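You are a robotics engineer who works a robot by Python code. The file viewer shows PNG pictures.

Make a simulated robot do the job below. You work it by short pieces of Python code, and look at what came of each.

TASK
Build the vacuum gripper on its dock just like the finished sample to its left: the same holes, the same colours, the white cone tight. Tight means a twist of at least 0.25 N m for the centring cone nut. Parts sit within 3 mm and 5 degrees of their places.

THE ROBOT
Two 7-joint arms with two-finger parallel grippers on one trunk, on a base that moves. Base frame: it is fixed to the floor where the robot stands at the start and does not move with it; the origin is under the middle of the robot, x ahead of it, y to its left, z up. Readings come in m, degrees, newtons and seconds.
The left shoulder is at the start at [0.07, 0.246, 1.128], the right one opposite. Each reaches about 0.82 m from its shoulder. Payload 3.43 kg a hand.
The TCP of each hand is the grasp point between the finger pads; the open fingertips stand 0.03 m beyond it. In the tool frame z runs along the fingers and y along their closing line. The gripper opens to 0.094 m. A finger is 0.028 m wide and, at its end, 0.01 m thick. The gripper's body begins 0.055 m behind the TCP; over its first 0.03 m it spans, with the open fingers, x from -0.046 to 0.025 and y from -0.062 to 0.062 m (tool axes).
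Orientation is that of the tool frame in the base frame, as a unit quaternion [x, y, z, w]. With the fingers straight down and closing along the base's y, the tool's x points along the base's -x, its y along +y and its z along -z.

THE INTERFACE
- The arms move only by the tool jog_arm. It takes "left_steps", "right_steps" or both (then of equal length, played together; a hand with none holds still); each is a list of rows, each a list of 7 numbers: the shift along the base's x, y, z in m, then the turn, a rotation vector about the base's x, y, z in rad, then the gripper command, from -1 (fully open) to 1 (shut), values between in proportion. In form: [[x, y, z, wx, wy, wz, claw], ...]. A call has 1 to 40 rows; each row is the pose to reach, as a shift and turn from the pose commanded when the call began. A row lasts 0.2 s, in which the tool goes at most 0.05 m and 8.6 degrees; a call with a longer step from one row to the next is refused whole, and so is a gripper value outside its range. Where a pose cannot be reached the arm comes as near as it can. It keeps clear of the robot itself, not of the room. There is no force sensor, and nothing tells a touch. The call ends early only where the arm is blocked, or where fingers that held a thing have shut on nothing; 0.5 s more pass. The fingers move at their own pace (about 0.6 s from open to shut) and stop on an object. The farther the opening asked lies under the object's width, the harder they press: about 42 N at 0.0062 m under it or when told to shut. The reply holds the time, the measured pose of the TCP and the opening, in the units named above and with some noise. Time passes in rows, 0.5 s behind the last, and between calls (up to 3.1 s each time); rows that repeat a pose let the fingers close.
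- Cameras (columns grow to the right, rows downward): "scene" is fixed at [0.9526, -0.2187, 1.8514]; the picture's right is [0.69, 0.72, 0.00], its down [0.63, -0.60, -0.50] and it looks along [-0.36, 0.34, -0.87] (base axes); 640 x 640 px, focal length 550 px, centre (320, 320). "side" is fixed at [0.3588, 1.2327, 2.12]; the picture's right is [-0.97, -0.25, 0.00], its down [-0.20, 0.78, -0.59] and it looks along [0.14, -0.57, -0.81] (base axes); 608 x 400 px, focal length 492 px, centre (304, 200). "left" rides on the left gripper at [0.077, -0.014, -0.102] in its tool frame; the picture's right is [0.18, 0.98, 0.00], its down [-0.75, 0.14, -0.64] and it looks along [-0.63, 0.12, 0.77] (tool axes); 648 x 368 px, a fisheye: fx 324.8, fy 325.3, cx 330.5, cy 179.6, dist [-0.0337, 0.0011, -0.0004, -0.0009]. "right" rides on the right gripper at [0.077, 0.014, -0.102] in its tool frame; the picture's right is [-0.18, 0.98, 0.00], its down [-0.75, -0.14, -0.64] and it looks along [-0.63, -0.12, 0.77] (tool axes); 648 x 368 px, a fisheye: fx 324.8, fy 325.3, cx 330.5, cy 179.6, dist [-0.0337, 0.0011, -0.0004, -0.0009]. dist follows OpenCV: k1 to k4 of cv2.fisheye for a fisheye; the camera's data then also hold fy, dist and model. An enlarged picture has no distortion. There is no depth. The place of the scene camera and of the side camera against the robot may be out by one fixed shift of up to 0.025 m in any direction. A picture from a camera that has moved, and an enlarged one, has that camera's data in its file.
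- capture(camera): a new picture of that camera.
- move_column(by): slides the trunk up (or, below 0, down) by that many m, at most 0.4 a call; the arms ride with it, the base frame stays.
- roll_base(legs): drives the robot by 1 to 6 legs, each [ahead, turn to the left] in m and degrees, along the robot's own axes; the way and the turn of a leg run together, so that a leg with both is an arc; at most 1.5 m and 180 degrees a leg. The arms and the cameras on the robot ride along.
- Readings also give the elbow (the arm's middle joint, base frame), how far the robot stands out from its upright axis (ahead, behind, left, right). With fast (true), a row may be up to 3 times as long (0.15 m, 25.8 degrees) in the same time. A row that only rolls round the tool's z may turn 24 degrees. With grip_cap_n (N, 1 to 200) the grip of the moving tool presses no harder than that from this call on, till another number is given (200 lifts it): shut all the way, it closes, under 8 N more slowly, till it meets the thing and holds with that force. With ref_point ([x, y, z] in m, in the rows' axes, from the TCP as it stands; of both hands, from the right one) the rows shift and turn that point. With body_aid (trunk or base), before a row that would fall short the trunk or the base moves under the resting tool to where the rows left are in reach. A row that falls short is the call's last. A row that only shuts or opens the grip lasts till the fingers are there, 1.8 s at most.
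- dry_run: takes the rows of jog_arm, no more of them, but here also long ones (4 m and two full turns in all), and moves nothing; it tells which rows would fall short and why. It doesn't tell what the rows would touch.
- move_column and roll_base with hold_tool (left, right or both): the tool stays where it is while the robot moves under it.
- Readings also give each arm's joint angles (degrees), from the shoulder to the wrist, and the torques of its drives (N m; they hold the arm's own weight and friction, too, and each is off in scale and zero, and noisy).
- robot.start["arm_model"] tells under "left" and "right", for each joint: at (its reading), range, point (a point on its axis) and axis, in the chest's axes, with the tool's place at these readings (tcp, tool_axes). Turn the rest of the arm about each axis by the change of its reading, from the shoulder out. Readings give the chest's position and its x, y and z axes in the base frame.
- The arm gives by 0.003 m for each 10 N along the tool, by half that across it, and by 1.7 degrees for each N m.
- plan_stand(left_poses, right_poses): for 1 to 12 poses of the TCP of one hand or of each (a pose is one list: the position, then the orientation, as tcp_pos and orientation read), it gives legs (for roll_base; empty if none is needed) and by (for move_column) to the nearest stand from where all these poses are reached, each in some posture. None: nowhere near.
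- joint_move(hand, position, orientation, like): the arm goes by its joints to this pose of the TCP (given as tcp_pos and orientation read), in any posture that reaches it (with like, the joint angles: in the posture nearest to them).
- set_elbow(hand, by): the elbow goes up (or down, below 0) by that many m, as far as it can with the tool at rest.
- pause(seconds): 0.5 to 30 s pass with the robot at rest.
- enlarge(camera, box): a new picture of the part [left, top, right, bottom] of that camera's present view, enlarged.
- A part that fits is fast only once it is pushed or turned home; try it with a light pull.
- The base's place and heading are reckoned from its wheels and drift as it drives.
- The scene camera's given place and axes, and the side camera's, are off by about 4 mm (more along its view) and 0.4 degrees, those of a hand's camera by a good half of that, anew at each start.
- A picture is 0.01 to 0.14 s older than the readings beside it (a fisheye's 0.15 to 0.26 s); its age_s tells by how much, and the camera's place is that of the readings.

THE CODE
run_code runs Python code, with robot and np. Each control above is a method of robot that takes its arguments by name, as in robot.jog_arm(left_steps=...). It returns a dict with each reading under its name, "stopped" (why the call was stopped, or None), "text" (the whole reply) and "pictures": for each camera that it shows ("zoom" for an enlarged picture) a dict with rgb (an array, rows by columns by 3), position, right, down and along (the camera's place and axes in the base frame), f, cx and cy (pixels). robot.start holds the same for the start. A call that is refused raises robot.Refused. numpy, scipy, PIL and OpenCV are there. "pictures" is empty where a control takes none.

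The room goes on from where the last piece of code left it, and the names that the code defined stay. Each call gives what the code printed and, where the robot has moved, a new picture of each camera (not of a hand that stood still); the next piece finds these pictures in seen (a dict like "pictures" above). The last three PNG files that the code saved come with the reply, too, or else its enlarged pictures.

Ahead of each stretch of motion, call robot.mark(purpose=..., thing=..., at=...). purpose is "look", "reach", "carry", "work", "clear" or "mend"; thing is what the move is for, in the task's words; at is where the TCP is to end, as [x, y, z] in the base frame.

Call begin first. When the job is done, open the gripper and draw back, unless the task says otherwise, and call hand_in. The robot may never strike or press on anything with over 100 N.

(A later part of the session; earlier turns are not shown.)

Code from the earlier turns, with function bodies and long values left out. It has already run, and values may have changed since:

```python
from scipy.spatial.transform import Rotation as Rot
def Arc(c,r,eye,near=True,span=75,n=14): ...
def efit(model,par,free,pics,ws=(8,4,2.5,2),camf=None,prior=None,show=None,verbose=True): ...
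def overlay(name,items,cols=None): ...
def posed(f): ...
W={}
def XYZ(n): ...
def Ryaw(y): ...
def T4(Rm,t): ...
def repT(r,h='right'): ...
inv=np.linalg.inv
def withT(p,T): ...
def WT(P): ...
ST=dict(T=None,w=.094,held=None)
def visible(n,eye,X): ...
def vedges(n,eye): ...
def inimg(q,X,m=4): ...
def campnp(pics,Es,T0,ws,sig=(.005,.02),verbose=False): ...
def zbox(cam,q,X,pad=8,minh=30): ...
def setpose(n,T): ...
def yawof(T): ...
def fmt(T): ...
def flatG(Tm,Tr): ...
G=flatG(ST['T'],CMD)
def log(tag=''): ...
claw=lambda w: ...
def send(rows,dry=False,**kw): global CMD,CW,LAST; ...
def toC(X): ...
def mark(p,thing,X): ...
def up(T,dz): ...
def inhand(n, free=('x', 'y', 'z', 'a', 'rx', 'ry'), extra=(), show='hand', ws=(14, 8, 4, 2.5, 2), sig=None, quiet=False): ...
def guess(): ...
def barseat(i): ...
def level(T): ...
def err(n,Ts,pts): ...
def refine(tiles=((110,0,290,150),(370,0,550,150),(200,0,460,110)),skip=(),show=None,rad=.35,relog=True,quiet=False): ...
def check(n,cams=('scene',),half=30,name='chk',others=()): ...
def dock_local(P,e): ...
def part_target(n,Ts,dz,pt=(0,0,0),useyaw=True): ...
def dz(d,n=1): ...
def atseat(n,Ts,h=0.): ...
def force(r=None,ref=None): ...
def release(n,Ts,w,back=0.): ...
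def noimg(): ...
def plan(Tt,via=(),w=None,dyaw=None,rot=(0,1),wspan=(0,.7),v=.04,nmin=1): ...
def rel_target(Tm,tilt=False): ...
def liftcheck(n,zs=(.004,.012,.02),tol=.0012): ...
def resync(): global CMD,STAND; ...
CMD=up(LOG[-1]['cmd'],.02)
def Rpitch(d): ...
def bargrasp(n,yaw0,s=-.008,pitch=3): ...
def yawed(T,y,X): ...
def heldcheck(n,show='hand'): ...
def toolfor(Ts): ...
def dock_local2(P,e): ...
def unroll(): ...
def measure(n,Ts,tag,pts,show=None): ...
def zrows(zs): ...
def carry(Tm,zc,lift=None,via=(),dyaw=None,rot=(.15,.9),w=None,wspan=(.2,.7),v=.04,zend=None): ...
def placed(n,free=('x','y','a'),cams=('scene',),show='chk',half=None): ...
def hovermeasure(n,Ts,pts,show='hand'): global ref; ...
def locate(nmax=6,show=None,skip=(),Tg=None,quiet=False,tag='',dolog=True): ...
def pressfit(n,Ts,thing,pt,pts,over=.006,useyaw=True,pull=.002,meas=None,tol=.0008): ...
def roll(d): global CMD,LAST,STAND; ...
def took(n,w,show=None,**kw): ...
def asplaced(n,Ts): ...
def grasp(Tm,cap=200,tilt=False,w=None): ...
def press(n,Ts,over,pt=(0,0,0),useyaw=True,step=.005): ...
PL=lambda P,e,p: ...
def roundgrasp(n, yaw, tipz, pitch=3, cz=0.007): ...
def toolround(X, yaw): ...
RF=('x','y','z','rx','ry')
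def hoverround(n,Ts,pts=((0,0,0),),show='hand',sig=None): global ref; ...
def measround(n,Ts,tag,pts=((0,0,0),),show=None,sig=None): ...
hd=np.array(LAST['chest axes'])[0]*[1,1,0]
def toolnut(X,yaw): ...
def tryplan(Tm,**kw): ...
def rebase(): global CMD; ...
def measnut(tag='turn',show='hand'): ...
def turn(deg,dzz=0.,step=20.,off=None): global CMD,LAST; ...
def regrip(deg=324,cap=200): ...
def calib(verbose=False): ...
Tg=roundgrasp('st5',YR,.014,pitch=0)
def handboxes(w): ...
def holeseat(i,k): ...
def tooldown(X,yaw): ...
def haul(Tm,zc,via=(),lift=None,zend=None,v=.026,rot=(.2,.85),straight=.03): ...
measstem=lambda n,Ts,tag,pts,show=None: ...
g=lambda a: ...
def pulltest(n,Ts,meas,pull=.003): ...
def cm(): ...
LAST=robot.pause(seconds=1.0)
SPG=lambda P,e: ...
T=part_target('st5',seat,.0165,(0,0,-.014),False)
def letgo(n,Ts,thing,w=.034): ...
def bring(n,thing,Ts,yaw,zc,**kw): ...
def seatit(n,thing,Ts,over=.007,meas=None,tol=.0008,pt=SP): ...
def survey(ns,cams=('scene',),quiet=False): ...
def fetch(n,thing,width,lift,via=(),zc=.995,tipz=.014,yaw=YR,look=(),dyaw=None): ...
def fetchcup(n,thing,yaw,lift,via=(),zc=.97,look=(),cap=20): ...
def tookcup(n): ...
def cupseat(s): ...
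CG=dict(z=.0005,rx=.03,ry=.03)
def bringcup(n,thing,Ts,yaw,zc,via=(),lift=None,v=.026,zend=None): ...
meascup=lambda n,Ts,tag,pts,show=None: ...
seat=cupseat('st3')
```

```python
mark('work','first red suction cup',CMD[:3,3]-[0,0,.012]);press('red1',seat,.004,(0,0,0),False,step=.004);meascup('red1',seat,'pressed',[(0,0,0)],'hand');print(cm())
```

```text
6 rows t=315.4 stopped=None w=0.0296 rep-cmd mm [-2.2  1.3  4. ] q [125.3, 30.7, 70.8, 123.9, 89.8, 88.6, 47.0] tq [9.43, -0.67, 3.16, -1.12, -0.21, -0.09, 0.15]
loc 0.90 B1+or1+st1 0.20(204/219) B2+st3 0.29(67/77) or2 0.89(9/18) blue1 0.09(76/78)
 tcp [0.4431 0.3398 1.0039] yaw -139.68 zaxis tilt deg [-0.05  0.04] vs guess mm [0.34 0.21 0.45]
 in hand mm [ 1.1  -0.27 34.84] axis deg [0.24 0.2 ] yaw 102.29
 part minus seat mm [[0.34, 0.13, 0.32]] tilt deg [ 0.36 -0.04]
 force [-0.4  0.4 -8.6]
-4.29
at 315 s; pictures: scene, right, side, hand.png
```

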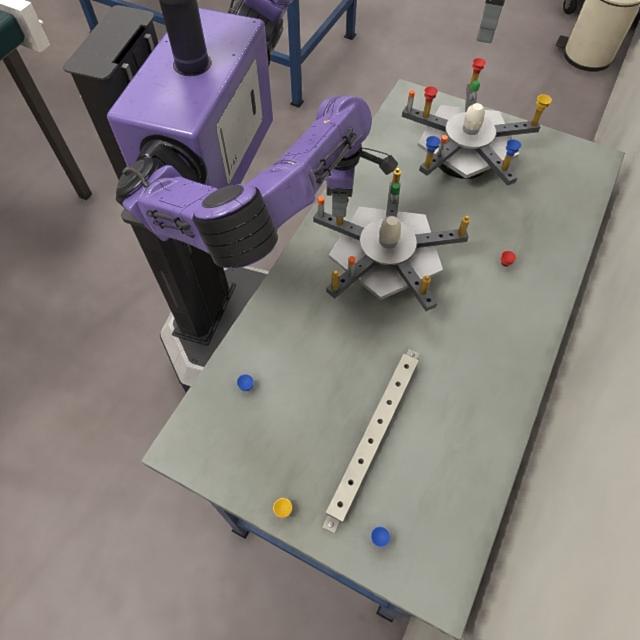

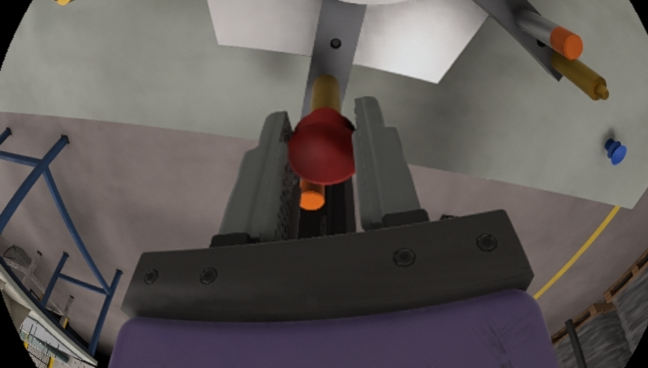

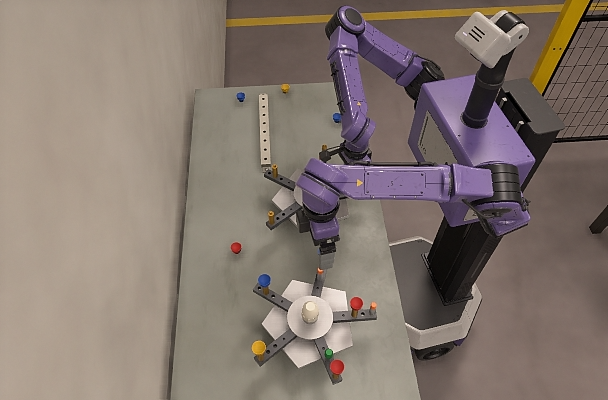

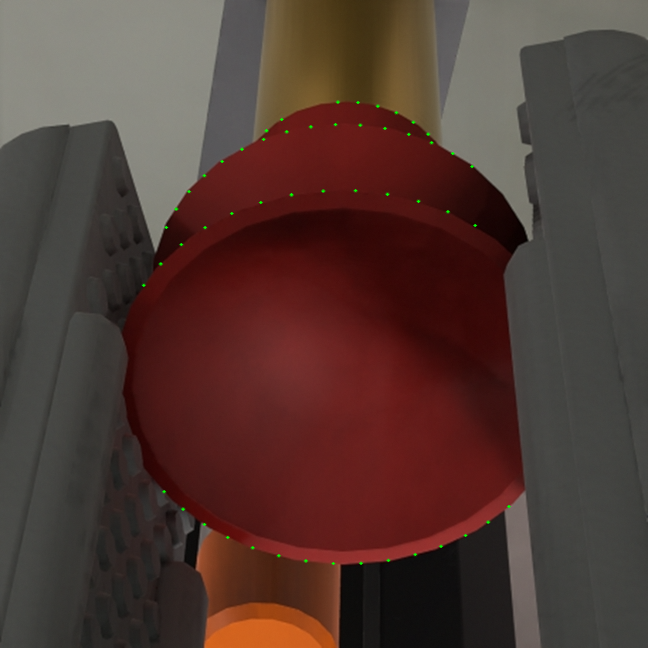

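```python
def stemz(s):
    Tc=ST['Tc'];p=withT(zbox('right',withT(ST['raw'],Tc),XYZ(s)[None],minh=35),Tc);p['rgb']=g(p['rgb'])
    r=efit(posed(lambda P,e:Arc((0,0,0),P['r'],e,True,60,20)),W[s],['z'],[p],ws=(14,6,3),verbose=False);print(' stem foot dz mm',round((r['z']-W[s]['z'])*1000,2),r['_med']);return p
zrows([-.002,-.003]);meascup('red1',seat,'pressed',[(0,0,0)]);p1=stemz('st3')
pulltest('red1',seat,meascup,pull=.0032);p2=stemz('st3');overlay('m1',[(p1,None),(p2,None)])
```

```text
2 rows t=315.9 stopped=None w=0.0296 rep-cmd mm [-2.   1.4  6.9] q [125.2, 30.8, 70.7, 123.9, 89.7, 88.4, 47.1] tq [6.98, -0.24, 1.47, -0.8, -0.45, -0.22, 0.13]
loc 0.90 B1+or1+st1 0.21(204/219) B2+st3 0.31(71/77) or2 0.33(16/21) blue1 0.10(76/78)
 tcp [0.4429 0.3398 1.0039] yaw -140.14 zaxis tilt deg [0.08 0.07] vs guess mm [0.22 0.14 0.46]
 in hand mm [ 1.05 -0.26 34.85] axis deg [0.28 0.14] yaw 102.29
 part minus seat mm [[0.27, 0.12, 0.22]] tilt deg [ 0.23 -0.  ]
 force [  1.4   0.8 -15.5]
 stem foot dz mm -0.3 0.6403362185422241
3 rows t=316.8 stopped=None w=0.0296 rep-cmd mm [-1.   1.4  2. ] q [125.7, 30.8, 71.1, 123.7, 90.3, 89.1, 46.6] tq [12.8, 1.34, 6.23, -2.9, -0.06, 0.17, 0.05]
loc 0.87 B1+or1+st1 0.21(206/220) B2+st3 0.44(66/78) or2 0.38(15/22) blue1 0.11(77/78)
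 tcp [0.4436 0.3404 1.0061] yaw -140.14 zaxis tilt deg [-0.13 -0.04] vs guess mm [ 0.96  0.7  -2.78]
 in hand mm [ 0.86 -0.19 34.76] axis deg [0.68 0.01] yaw 102.29
 part minus seat mm [[0.73, 0.45, 2.57]] tilt deg [0.65 0.47]
 force [ 0.6 -1.6  4.1]
 rose mm 2.26
 stem foot dz mm 1.57 1.0705644128256908
at 317 s; pictures: scene, right, side, m1.png
```

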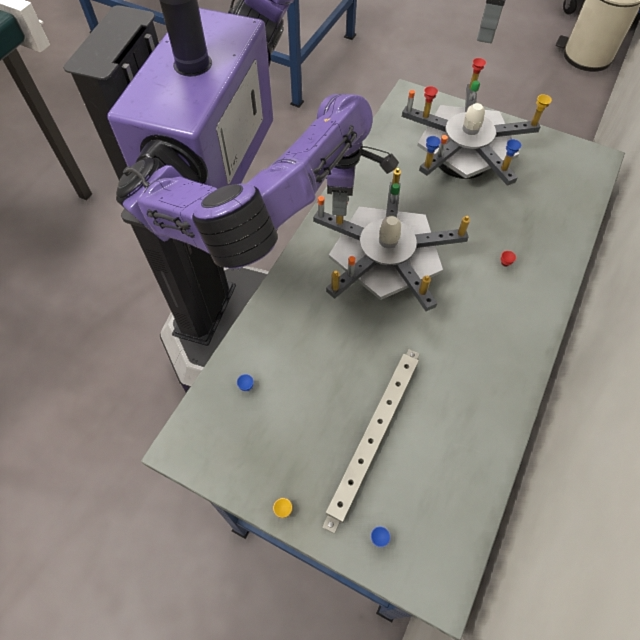

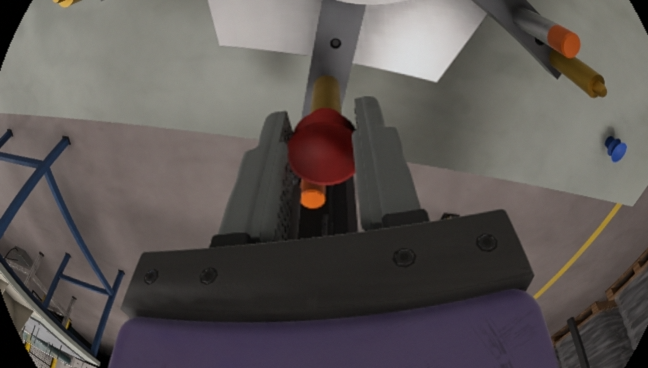

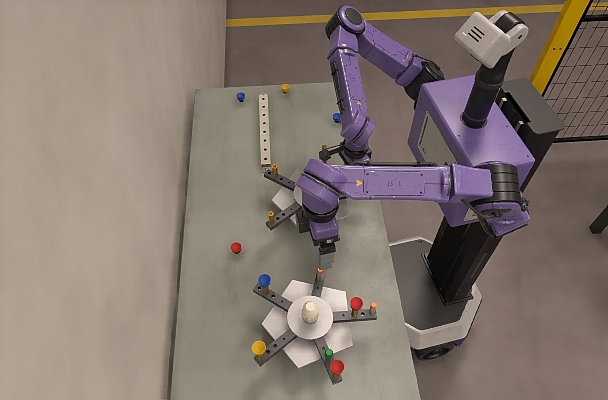

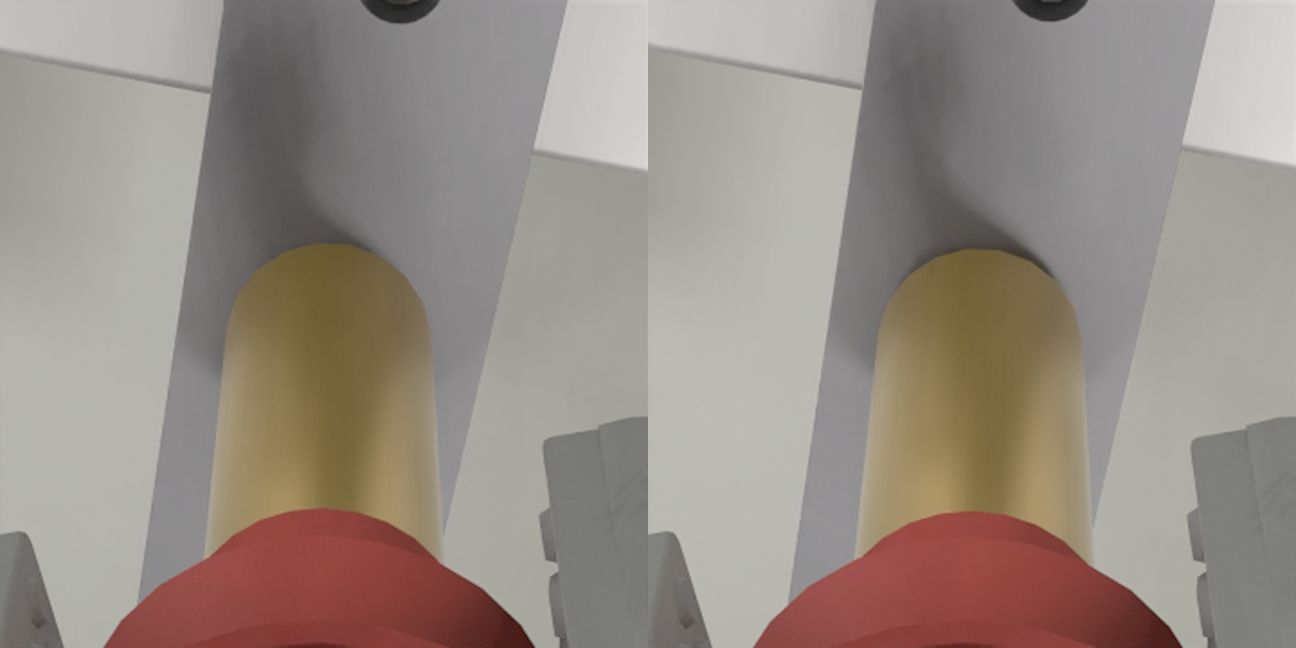

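```python
def reseat(n,thing,Ts):
    d=(Ts[2,3]-W[n]['z'])+(ST['T'][2,3]-G[2,3]-CMD[2,3])-.003
    zrows([d*.6,d]);meascup(n,Ts,'pressed',[(0,0,0)]);assert W[n]['z']-Ts[2,3]<.0008,'not seated'
    letgo(n,Ts,thing,w=.05)
reseat('red1','first red suction cup',seat)
fetchcup('blue1','first blue suction cup',-115,1.10,via=[(.53,.25,1.085),(.60,.10,1.02)],zc=.96,look=['red1','st1','st2','st5','B1'])
seat=cupseat('st1')
bringcup('blue1','first blue suction cup',seat,-100,1.045,lift=.97,via=[(.595,.09,1.04)])
```

```text
2 rows t=317.5 stopped=None w=0.0296 rep-cmd mm [-0.7 -0.3  4.7] q [125.3, 30.7, 70.8, 123.8, 89.8, 88.6, 47.1] tq [9.44, -0.61, 3.6, -1.28, -0.2, -0.23, 0.11]
loc 0.89 B1+or1+st1 0.21(203/219) B2+disc+st3 0.42(76/90) or2 1.04(8/26) blue1 0.08(76/78)
 tcp [0.4435 0.3403 1.0041] yaw -140.21 zaxis tilt deg [-0.08 -0.  ] vs guess mm [ 0.63  0.43 -1.04]
 in hand mm [ 1.24 -0.09 34.42] axis deg [ 0.24 -0.17] yaw 102.29
 part minus seat mm [[1.01, 0.62, 0.85]] tilt deg [0.16 0.29]
 force [-0.8  1.2 -8.1]
Traceback (most recent call last):
  File "code92", line 6, in <module>
    reseat('red1','first red suction cup',seat)
    ~~~~~~^^^^^^^^^^^^^^^^^^^^^^^^^^^^^^^^^^^^^
  File "code92", line 4, in reseat
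    zrows([d*.6,d]);meascup(n,Ts,'pressed',[(0,0,0)]);assert W[n]['z']-Ts[2,3]<.0008,'not seated'
                                                             ^^^^^^^^^^^^^^^^^^^^^^^
AssertionError: not seated
at 317 s; pictures: scene, right, side, 1192_zoom.png, 1193_zoom.png, 1194_zoom.png
```

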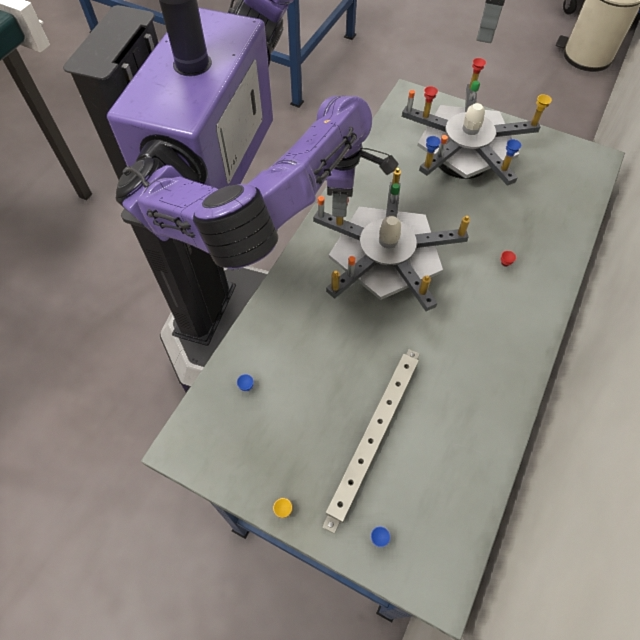

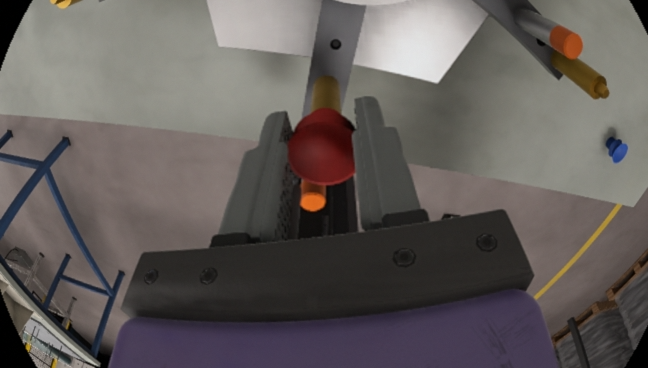

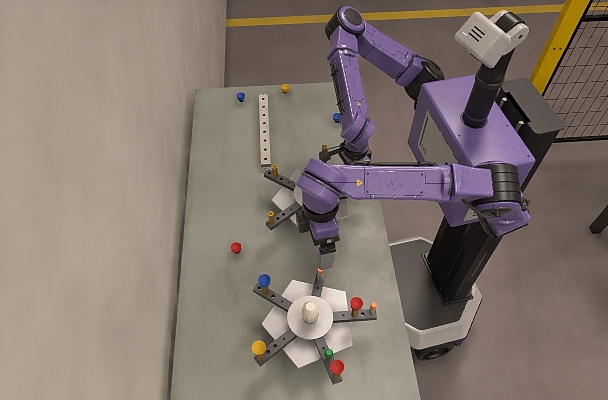

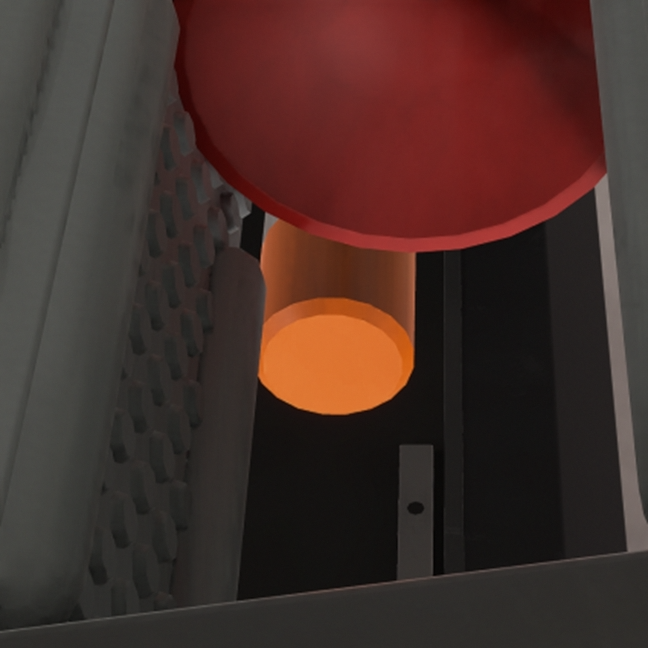

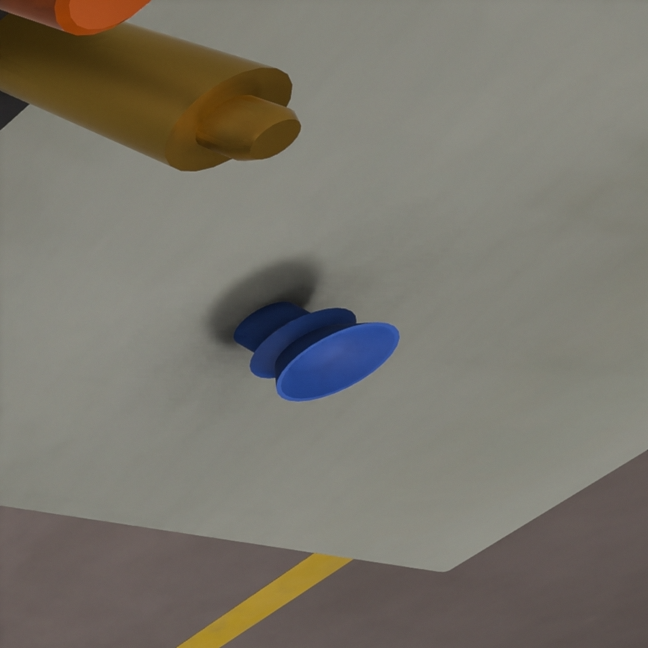

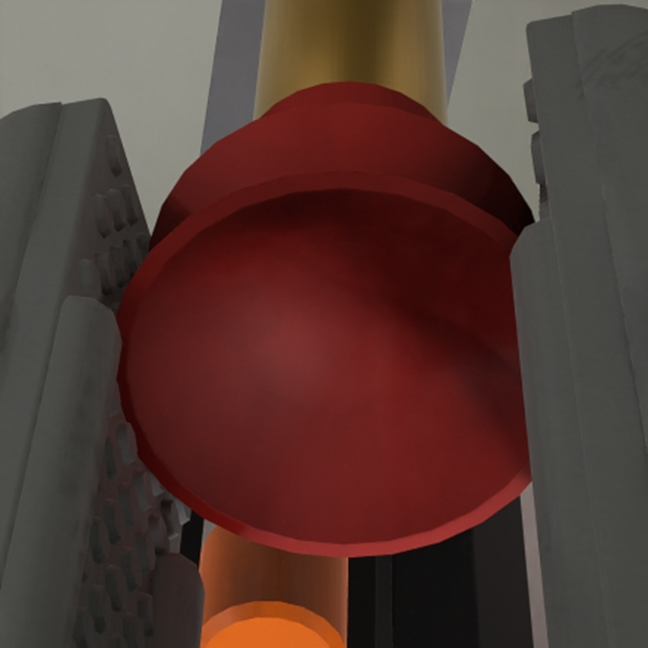

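```python
letgo('red1',seat,'first red suction cup',w=.05)
fetchcup('blue1','first blue suction cup',-115,1.10,via=[(.53,.25,1.085),(.60,.10,1.02)],zc=.96,look=['red1','st1','st2','st5','B1'])
seat=cupseat('st1')
bringcup('blue1','first blue suction cup',seat,-100,1.045,lift=.97,via=[(.595,.09,1.04)])
```

```text
2 rows t=318.3 stopped=None w=0.0497 rep-cmd mm [-0.7 -0.1  1.5] q [125.3, 30.7, 70.8, 123.9, 89.8, 88.5, 46.9] tq [12.6, 1.13, 6.06, -2.79, -0.03, 0.16, 0.09]
17 rows t=322.2 stopped=None w=0.0497 rep-cmd mm [-1.6  1.4  0.5] q [127.8, 128.7, 56.2, 139.9, 23.7, 133.6, -69.9] tq [1.19, -5.37, 4.99, 3.02, -0.17, 0.0, 0.1]
loc 0.99 blue1 0.36(65/68)
 tcp [ 0.5574 -0.0283  0.9083] yaw -115.00 zaxis tilt deg [-0.27 -0.35] vs guess mm [0.26 0.45 0.84]
  red1 1 shift [-0.6, -0.16] med 0.12
  st1 2 shift [-0.01, 0.0, -0.07, -0.01] med 0.19
  st2 2 shift [0.0, 0.08, 0.23, 0.05] med 0.19
  st5 2 shift [0.05, -0.1, -0.65, -0.0] med 0.13
  B1 1 shift [-0.0, -0.0, -0.08] med 0.10
5 rows t=324.9 stopped=None w=0.0299 rep-cmd mm [-2.3  0.9  1.3] q [127.9, 131.3, 49.9, 138.7, 21.8, 127.1, -67.9] tq [1.75, -5.85, 5.33, 3.11, -0.04, 0.0, 0.05]
 in hand mm [ 1.   -0.38 35.04] axis deg [0.08 0.49] yaw 112.43
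18 rows t=329.1 stopped=None w=0.0299 rep-cmd mm [-0.6  0.5 -0. ] q [132.8, 60.9, 59.4, 128.5, 78.6, 102.0, -22.1] tq [10.26, -3.68, 5.95, -2.08, -0.13, -0.02, 0.12]
loc 0.87 B1+or1+st1 0.42(109/133) B1+st1 0.46(25/35) B2+or2+red1+st3 0.22(223/237) blue2 0.12(77/78)
 tcp [0.5522 0.2169 1.0157] yaw -100.00 zaxis tilt deg [-0.05 -0.08] vs guess mm [ 0.52 -1.34 -0.71]
 in hand mm [ 1.05 -0.35 35.01] axis deg [0.05 0.26] yaw 112.43
 part minus seat mm [[0.77, -0.94, 12.13]] tilt deg [0.31 0.08]
at 329 s; pictures: scene, right, side, hand.png
```

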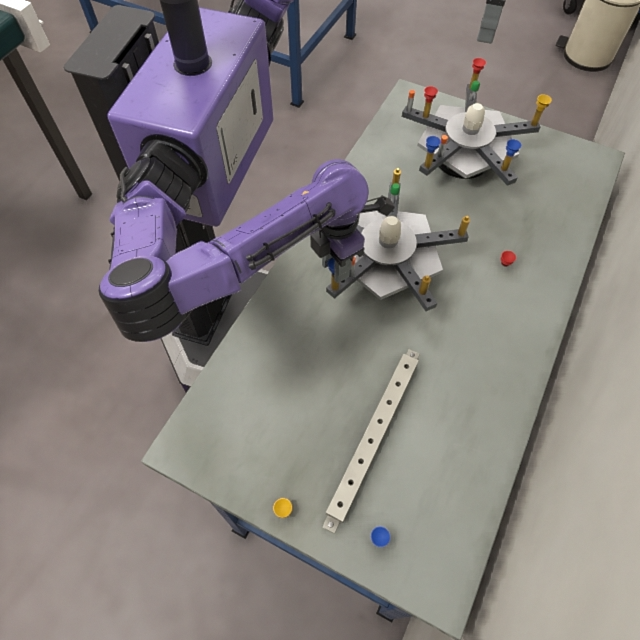

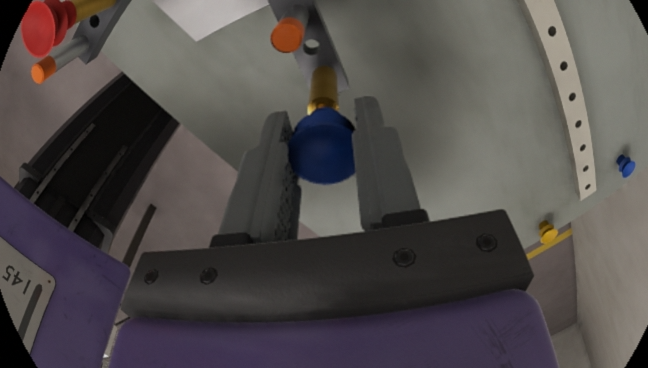

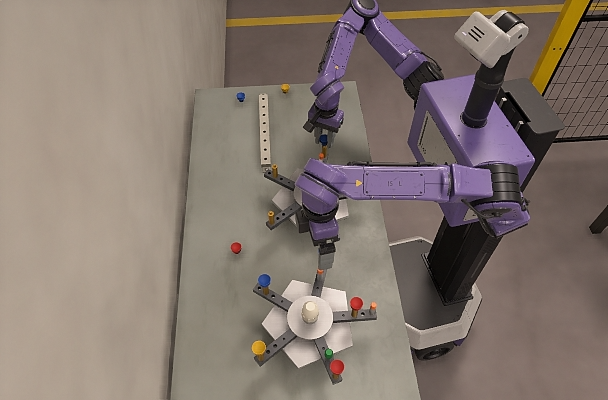

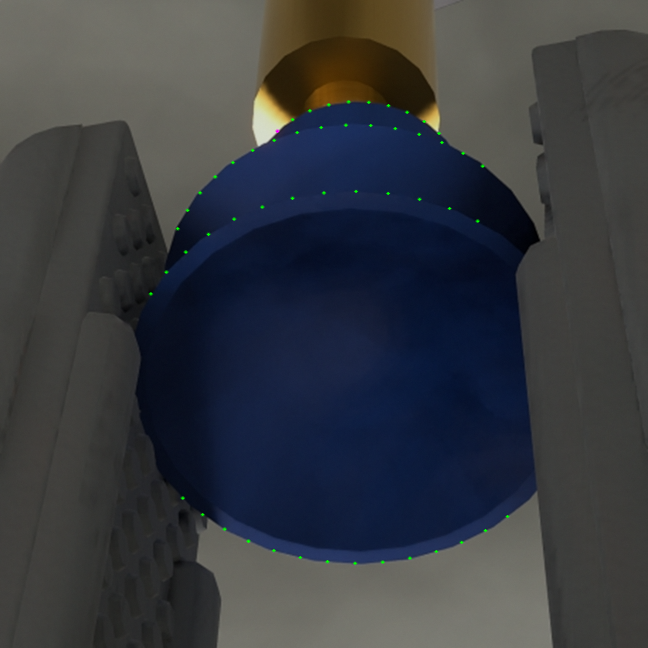

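```python
meascup=lambda n,Ts,tag,pts,show=None:measround(n,Ts,tag,pts,show,sig=dict(z=.0007,rx=.03,ry=.03))
def stemz(s):
    Tc=ST['Tc'];p=withT(robot.enlarge(camera='right',box=[285,45,365,125])['pictures']['zoom'],Tc);p['rgb']=g(p['rgb'])
    r=efit(posed(lambda P,e:Arc((0,0,0),P['r'],e,True,60,20)),W[s],['z'],[p],ws=(16,6,3),verbose=False);print(' stem foot dz mm',round((r['z']-W[s]['z'])*1000,2),round(r['_med'],2));return p,r['z']
def pushcup(n,thing,s,Ts):
    global ZP
    seatit(n,thing,Ts,over=.0075,meas=meascup,tol=.001,pt=(0,0,0));ZP=ST['T'][2,3];p1,z1=stemz(s)
    rose=pulltest(n,Ts,meascup,pull=.0035);p2,z2=stemz(s);overlay('m1',[(p1,None),(p2,None)]);print('cup rose',rose*1000,'stem rose',(z2-z1)*1000)
def reseat(n,thing,Ts):
    d=(ZP-G[2,3]-CMD[2,3])-.003
    zrows([d*.6,d]);meascup(n,Ts,'pressed',[(0,0,0)]);assert ST['T'][2,3]-ZP<.0007,'not seated'
    letgo(n,Ts,thing,w=.05)
pushcup('blue1','first blue suction cup','st1',seat)
```

```text
6 rows t=330.7 stopped=None w=0.0299 rep-cmd mm [-1.1  0.4  8.4] q [131.4, 60.7, 58.8, 129.3, 77.4, 99.9, -20.2] tq [5.05, -3.5, 2.3, 0.36, 0.4, -0.14, 0.11]
loc 0.87 B1+or1+st1 0.47(90/124) B1+st1 1.44(4/25) B2+or2+red1+st3 0.20(202/216) blue2 0.11(77/78)
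 tcp [0.5508 0.2185 1.0035] yaw -100.02 zaxis tilt deg [ 0.36 -0.13] vs guess mm [-0.62  0.64 -0.75]
 in hand mm [ 0.97 -0.32 35.02] axis deg [0.22 0.26] yaw 112.43
 part minus seat mm [[-0.36, 0.52, -0.05]] tilt deg [-0.06  0.3 ]
 force [ -2.2   0.7 -14.4]
 stem foot dz mm -0.11 1.07
3 rows t=331.6 stopped=None w=0.0299 rep-cmd mm [-1.1 -0.9  0.5] q [132.0, 60.8, 59.0, 129.0, 78.2, 100.8, -21.0] tq [11.38, -3.39, 6.53, -2.07, 0.01, 0.17, 0.04]
loc 0.86 B1+or1+st1 0.43(89/123) B1+st1 0.46(19/26) B2+or2+red1+st3 0.24(199/215) blue2 0.09(78/78)
 tcp [0.551  0.2179 1.0063] yaw -100.01 zaxis tilt deg [-0.06  0.06] vs guess mm [-0.19 -0.   -1.08]
 in hand mm [ 0.95 -0.12 34.87] axis deg [ 0.19 -0.2 ] yaw 112.43
 part minus seat mm [[-0.25, 0.06, 2.86]] tilt deg [-0.1   0.16]
 force [-0.6 -1.8  3.7]
 rose mm 2.76
 stem foot dz mm 3.58 0.39
cup rose 2.764312740175523 stem rose 3.6935663167253496
at 332 s; pictures: scene, right, side, hand.png, m1.png
```

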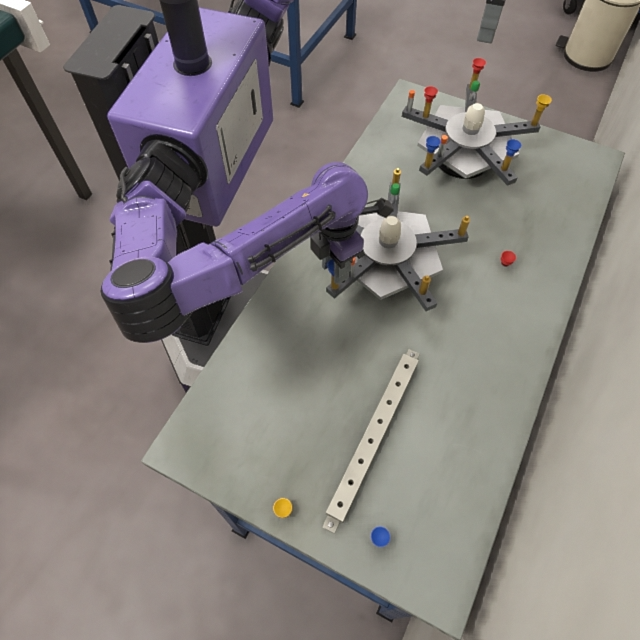

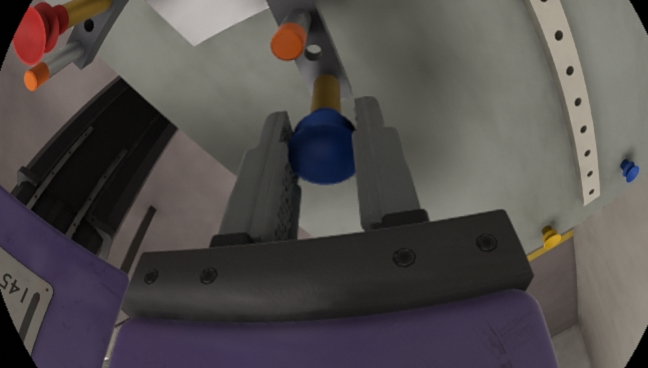

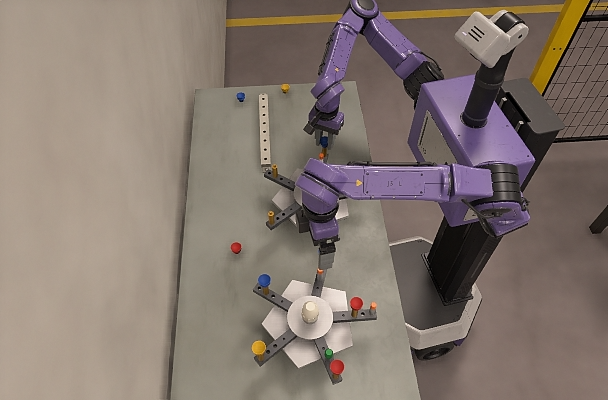

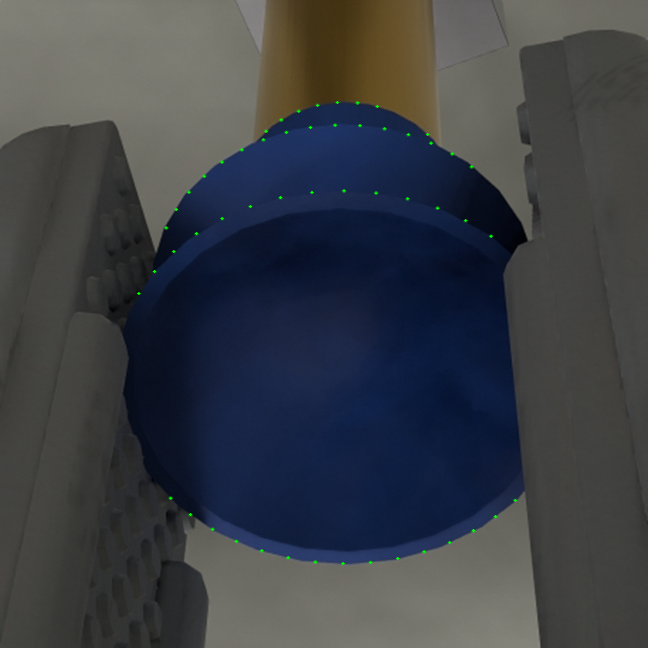

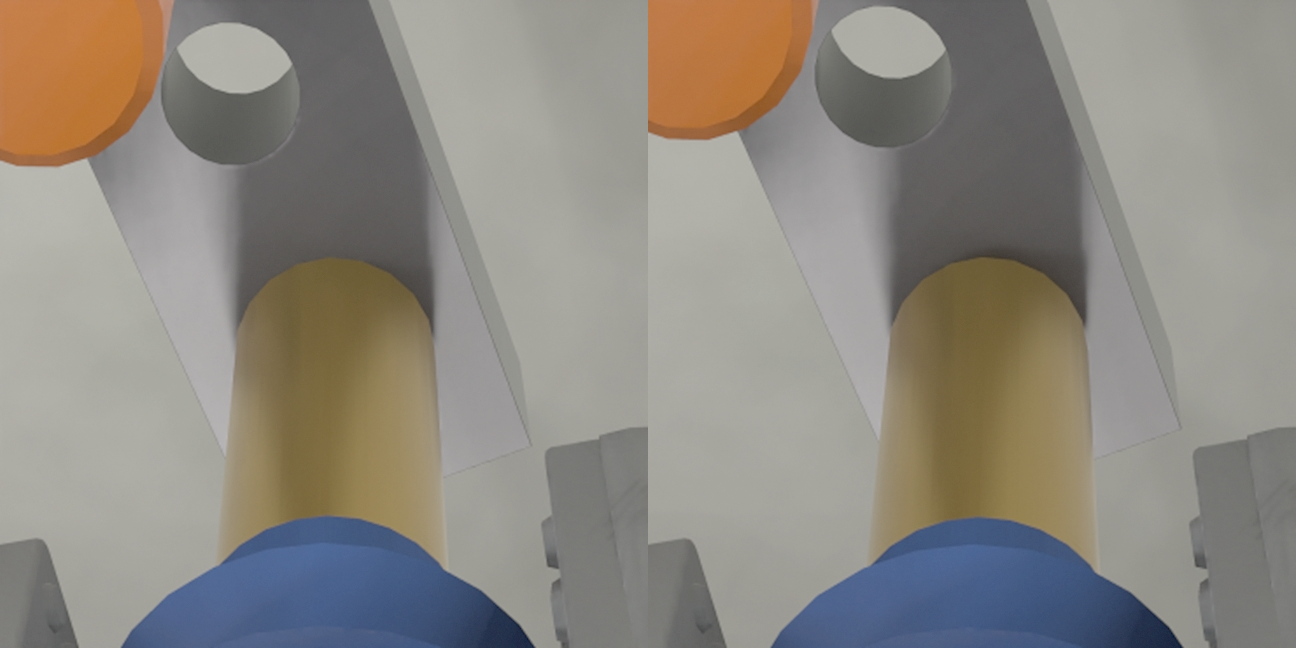

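```python
reseat('blue1','first blue suction cup',seat);calib()
hd=np.array(LAST['chest axes'])[0]*[1,1,0]
Tg=roundgrasp('yellow',-100,.0055,pitch=0)
mark('reach','yellow suction cup',toC(Tg[:3,3]))
T=inv(G)@up(Tg,.07);T[:3,3]-=hd*.11;print(T[:3,3])
send(plan(T,via=[CMD[:3,3]+[0,0,.075],toC((.64,.06,1.04))],rot=(.2,1)),dry=True)
roll(.11)
locate(Tg=G@repT(LAST),tag='start');rebase();print(fmt(Tg))
survey(['st5','st2','blue1'],('scene','side'))
grasp(Tg,cap=20);tookcup('yellow')
```

```text
2 rows t=332.3 stopped=None w=0.0299 rep-cmd mm [-0.9 -0.2  4.6] q [131.6, 61.0, 58.7, 129.3, 77.8, 100.1, -20.6] tq [9.14, -3.66, 5.17, -1.63, -0.07, 0.01, 0.09]
loc 0.81 B1+or1+st1 0.39(92/124) B1+st1 1.38(7/26) B2+or2+red1+st3 0.23(208/216) blue2 0.11(78/78)
 tcp [0.5508 0.2181 1.0043] yaw -99.99 zaxis tilt deg [ 0.01 -0.02] vs guess mm [-0.38  0.19 -0.67]
 in hand mm [ 0.96 -0.12 34.83] axis deg [ 0.22 -0.19] yaw 112.43
 part minus seat mm [[-0.33, 0.15, 0.91]] tilt deg [-0.16  0.27]
 force [-0.3  0.  -3.1]
Traceback (most recent call last):
  File "code95", line 2, in <module>
    reseat('blue1','first blue suction cup',seat);calib()
    ~~~~~~^^^^^^^^^^^^^^^^^^^^^^^^^^^^^^^^^^^^^^^
  File "code94", line 12, in reseat
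    zrows([d*.6,d]);meascup(n,Ts,'pressed',[(0,0,0)]);assert ST['T'][2,3]-ZP<.0007,'not seated'
                                                             ^^^^^^^^^^^^^^^^^^^^^
AssertionError: not seated
at 332 s; pictures: scene, right, side, 1247_zoom.png, 1248_zoom.png, 1249_zoom.png
```

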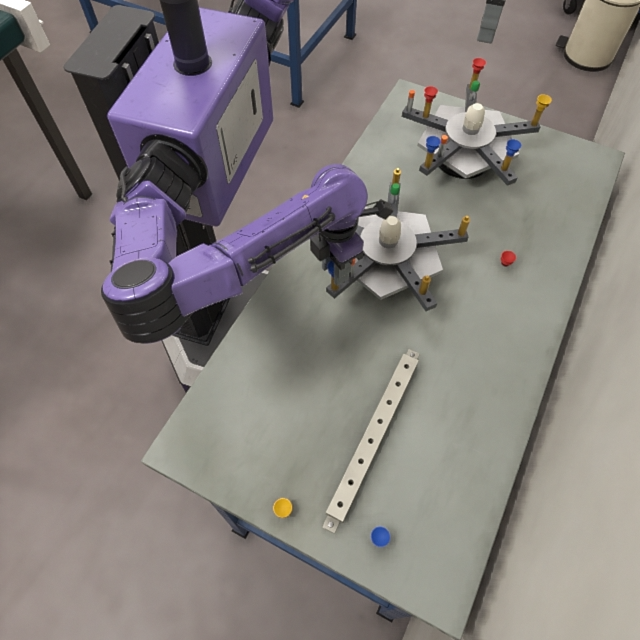

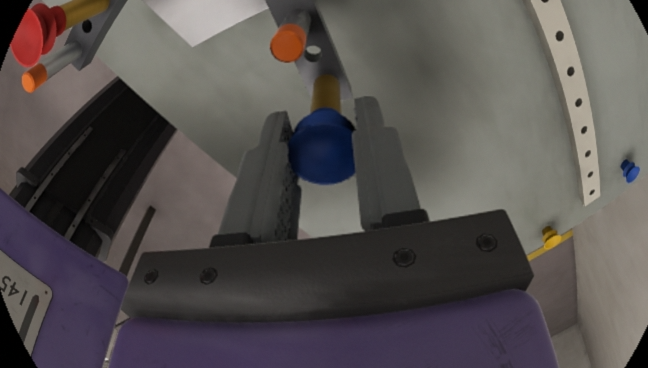

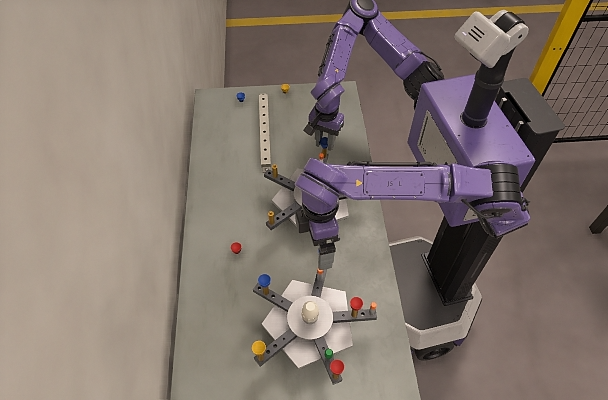

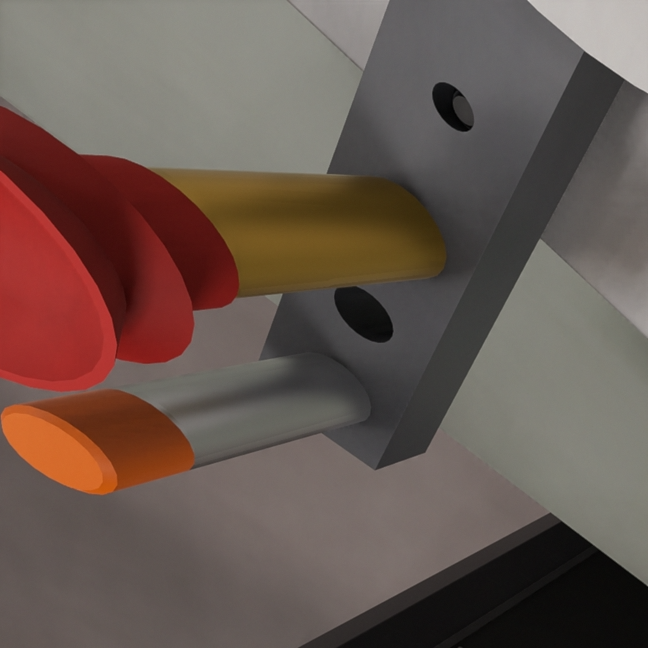

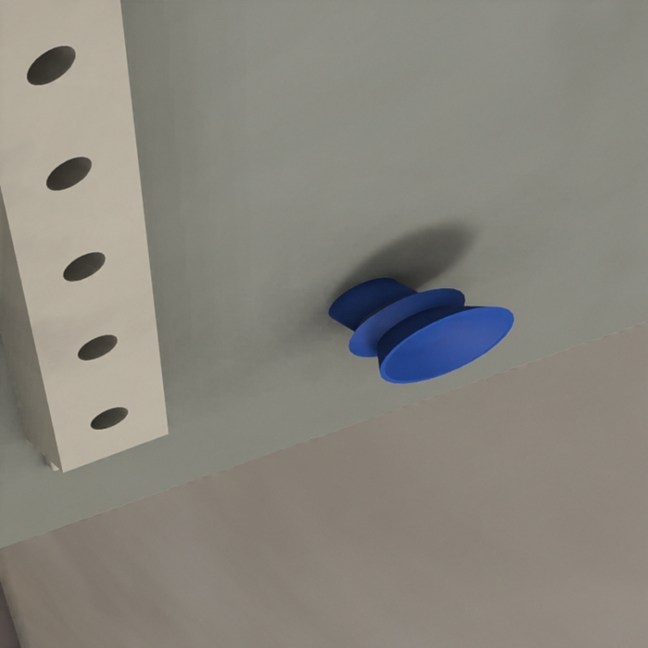

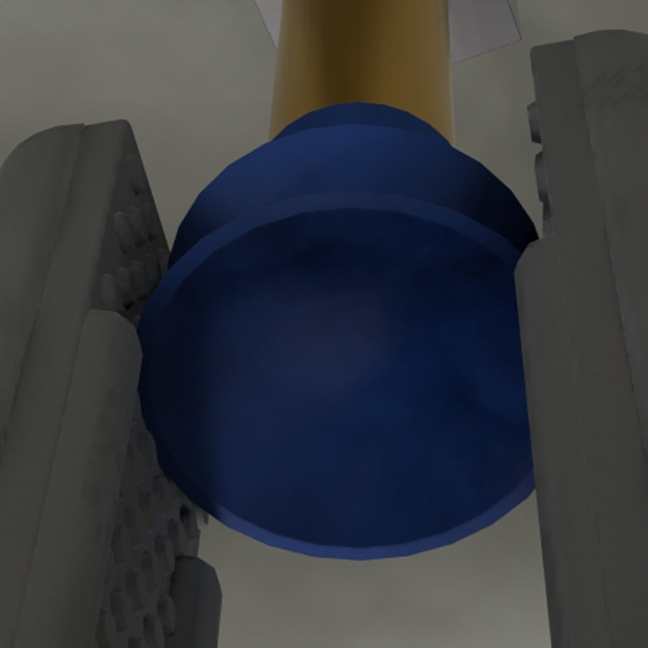

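```python
import inspect
mark('work','first blue suction cup',CMD[:3,3]-[0,0,.003])
zrows([-.003]);meascup('blue1',seat,'pressed',[(0,0,0)]);print(ST['T'][2,3]-ZP)
p,z=stemz('st1');overlay('m1',[(p,None)])
```

```text
1 rows t=332.8 stopped=None w=0.0299 rep-cmd mm [-1.2 -0.1  7.4] q [131.5, 60.9, 58.7, 129.2, 77.6, 100.0, -20.5] tq [6.82, -3.76, 3.12, -0.26, 0.05, -0.06, 0.1]
loc 0.80 B1+or1+st1 0.46(94/124) B1+st1 1.02(11/25) B2+or2+red1+st3 0.24(202/216) blue2 0.10(77/78)
 tcp [0.5508 0.2181 1.0034] yaw -100.02 zaxis tilt deg [ 0.06 -0.05] vs guess mm [-0.39  0.23 -1.35]
 in hand mm [ 0.96 -0.14 34.81] axis deg [ 0.32 -0.06] yaw 112.43
 part minus seat mm [[-0.39, 0.22, 0.05]] tilt deg [-0.06  0.38]
 force [ -1.5   0.2 -10.1]
-0.00010594276226205679
 stem foot dz mm 0.77 0.76
at 333 s; pictures: scene, side, m1.png
```

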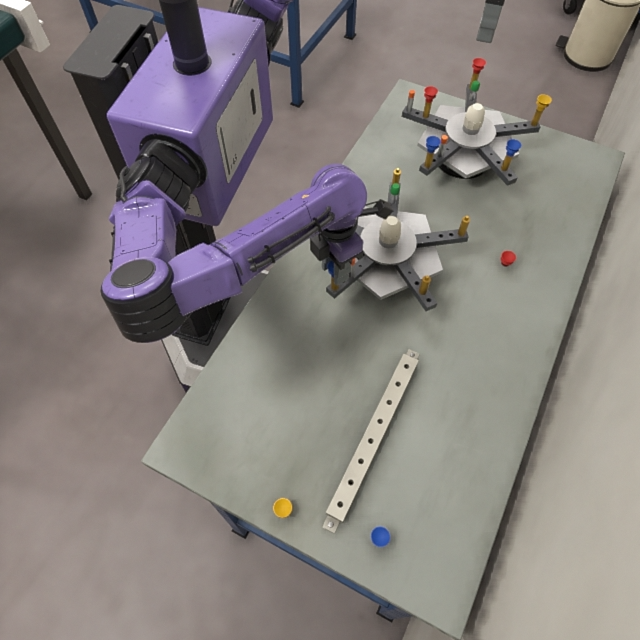

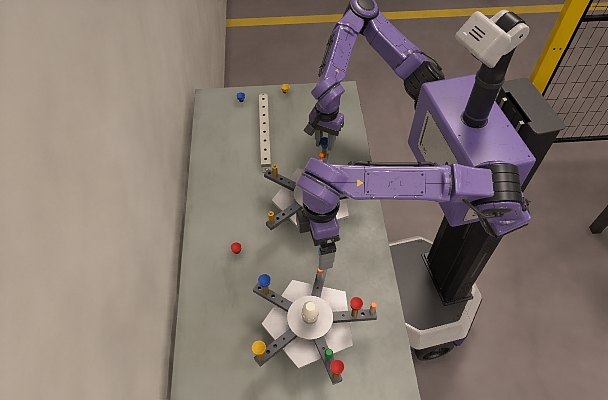

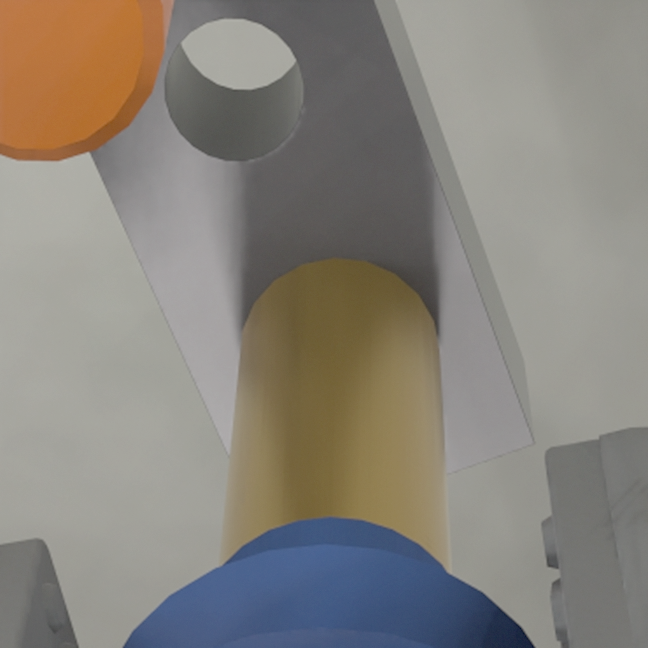

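```python
letgo('blue1',seat,'first blue suction cup',w=.05)
def reseat(n,thing,Ts):
    d=(ZP-G[2,3]-CMD[2,3])-.0058
    zrows([d*.6,d]);meascup(n,Ts,'pressed',[(0,0,0)]);assert ST['T'][2,3]-ZP<.0007,'not seated'
    letgo(n,Ts,thing,w=.05)
calib();hd=np.array(LAST['chest axes'])[0]*[1,1,0]
Tg=roundgrasp('yellow',-100,.0055,pitch=0)
print(fmt(Tg),LAST['robot x, y, heading'],LAST['chest position'])
def pose7(T): return [float(a) for a in np.r_[T[:3,3],Rot.from_matrix(T[:3,:3]).as_quat()]]
ps=[roundgrasp('yellow',-100,.0055,pitch=0),roundgrasp('blue2',-100,.0055,pitch=0),roundgrasp('red2',-60,.0055,pitch=0)]
for s,y in (('st5',-80),('st2',-100),('st4',-58)): ps.append(T4(Ryaw(y),cupseat(s)[:3,3]+[0,0,.035]))
print(robot.plan_stand(right_poses=[pose7(inv(G)@p) for p in ps])['text'])
print({k:v for k,v in LAST.items() if k not in('pictures','text')})
```

```text
2 rows t=333.8 stopped=None w=0.0496 rep-cmd mm [-1.   0.6  0.6] q [131.5, 60.7, 58.7, 129.1, 77.8, 100.0, -20.4] tq [10.68, -3.06, 6.2, -1.36, -0.08, 0.09, 0.11]
[ 0.779  -0.1337  0.8735] yaw -100.00 zaxis tilt deg [0. 0.] [0.1163, 0.2163, 28.3] [0.1133, 0.2162, 1.1271]
legs: [[0.225, 0.0]]
by: 0.1
{'stopped': None, 'time_s': 333.8, 'left_tcp_pos': [0.4637, 0.7101, 1.2367], 'left_orientation': [-0.243, 0.97, 0.001, 0.001], 'left_width': 0.0939, 'left_joint angles': [154.9, 17.0, 21.0, 65.0, 15.7, -117.2, 50.2], 'left_joint torques': [17.11, -1.92, 2.8, -5.84, 0.4, -0.06, 0.17], 'left_elbow': [0.151, 0.5984, 1.3689], 'right_tcp_pos': [0.5501, 0.2154, 1.0027], 'right_orientation': [0.768, 0.64, -0.001, 0.002], 'right_width': 0.0496, 'right_joint angles': [131.5, 60.7, 58.7, 129.1, 77.8, 100.0, -20.4], 'right_joint torques': [10.68, -3.06, 6.2, -1.36, -0.08, 0.09, 0.11], 'right_elbow': [0.5269, -0.1152, 1.2252], "right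 joints allow a turn about the tool's z of": [190.0, -150.0], 'trunk travel left (down, up)': [-0.708, 0.132], 'robot x, y, heading': [0.1163, 0.2163, 28.3], 'stands out': [0.601, 0.272, 0.389, 0.559], 'chest position': [0.1133, 0.2162, 1.1271], 'chest axes': [[0.8822, 0.4709, -0.0003], [-0.4709, 0.8822, 0.0001], [0.0003, 0.0001, 1.0]]}
at 334 s; pictures: scene, right, side
```

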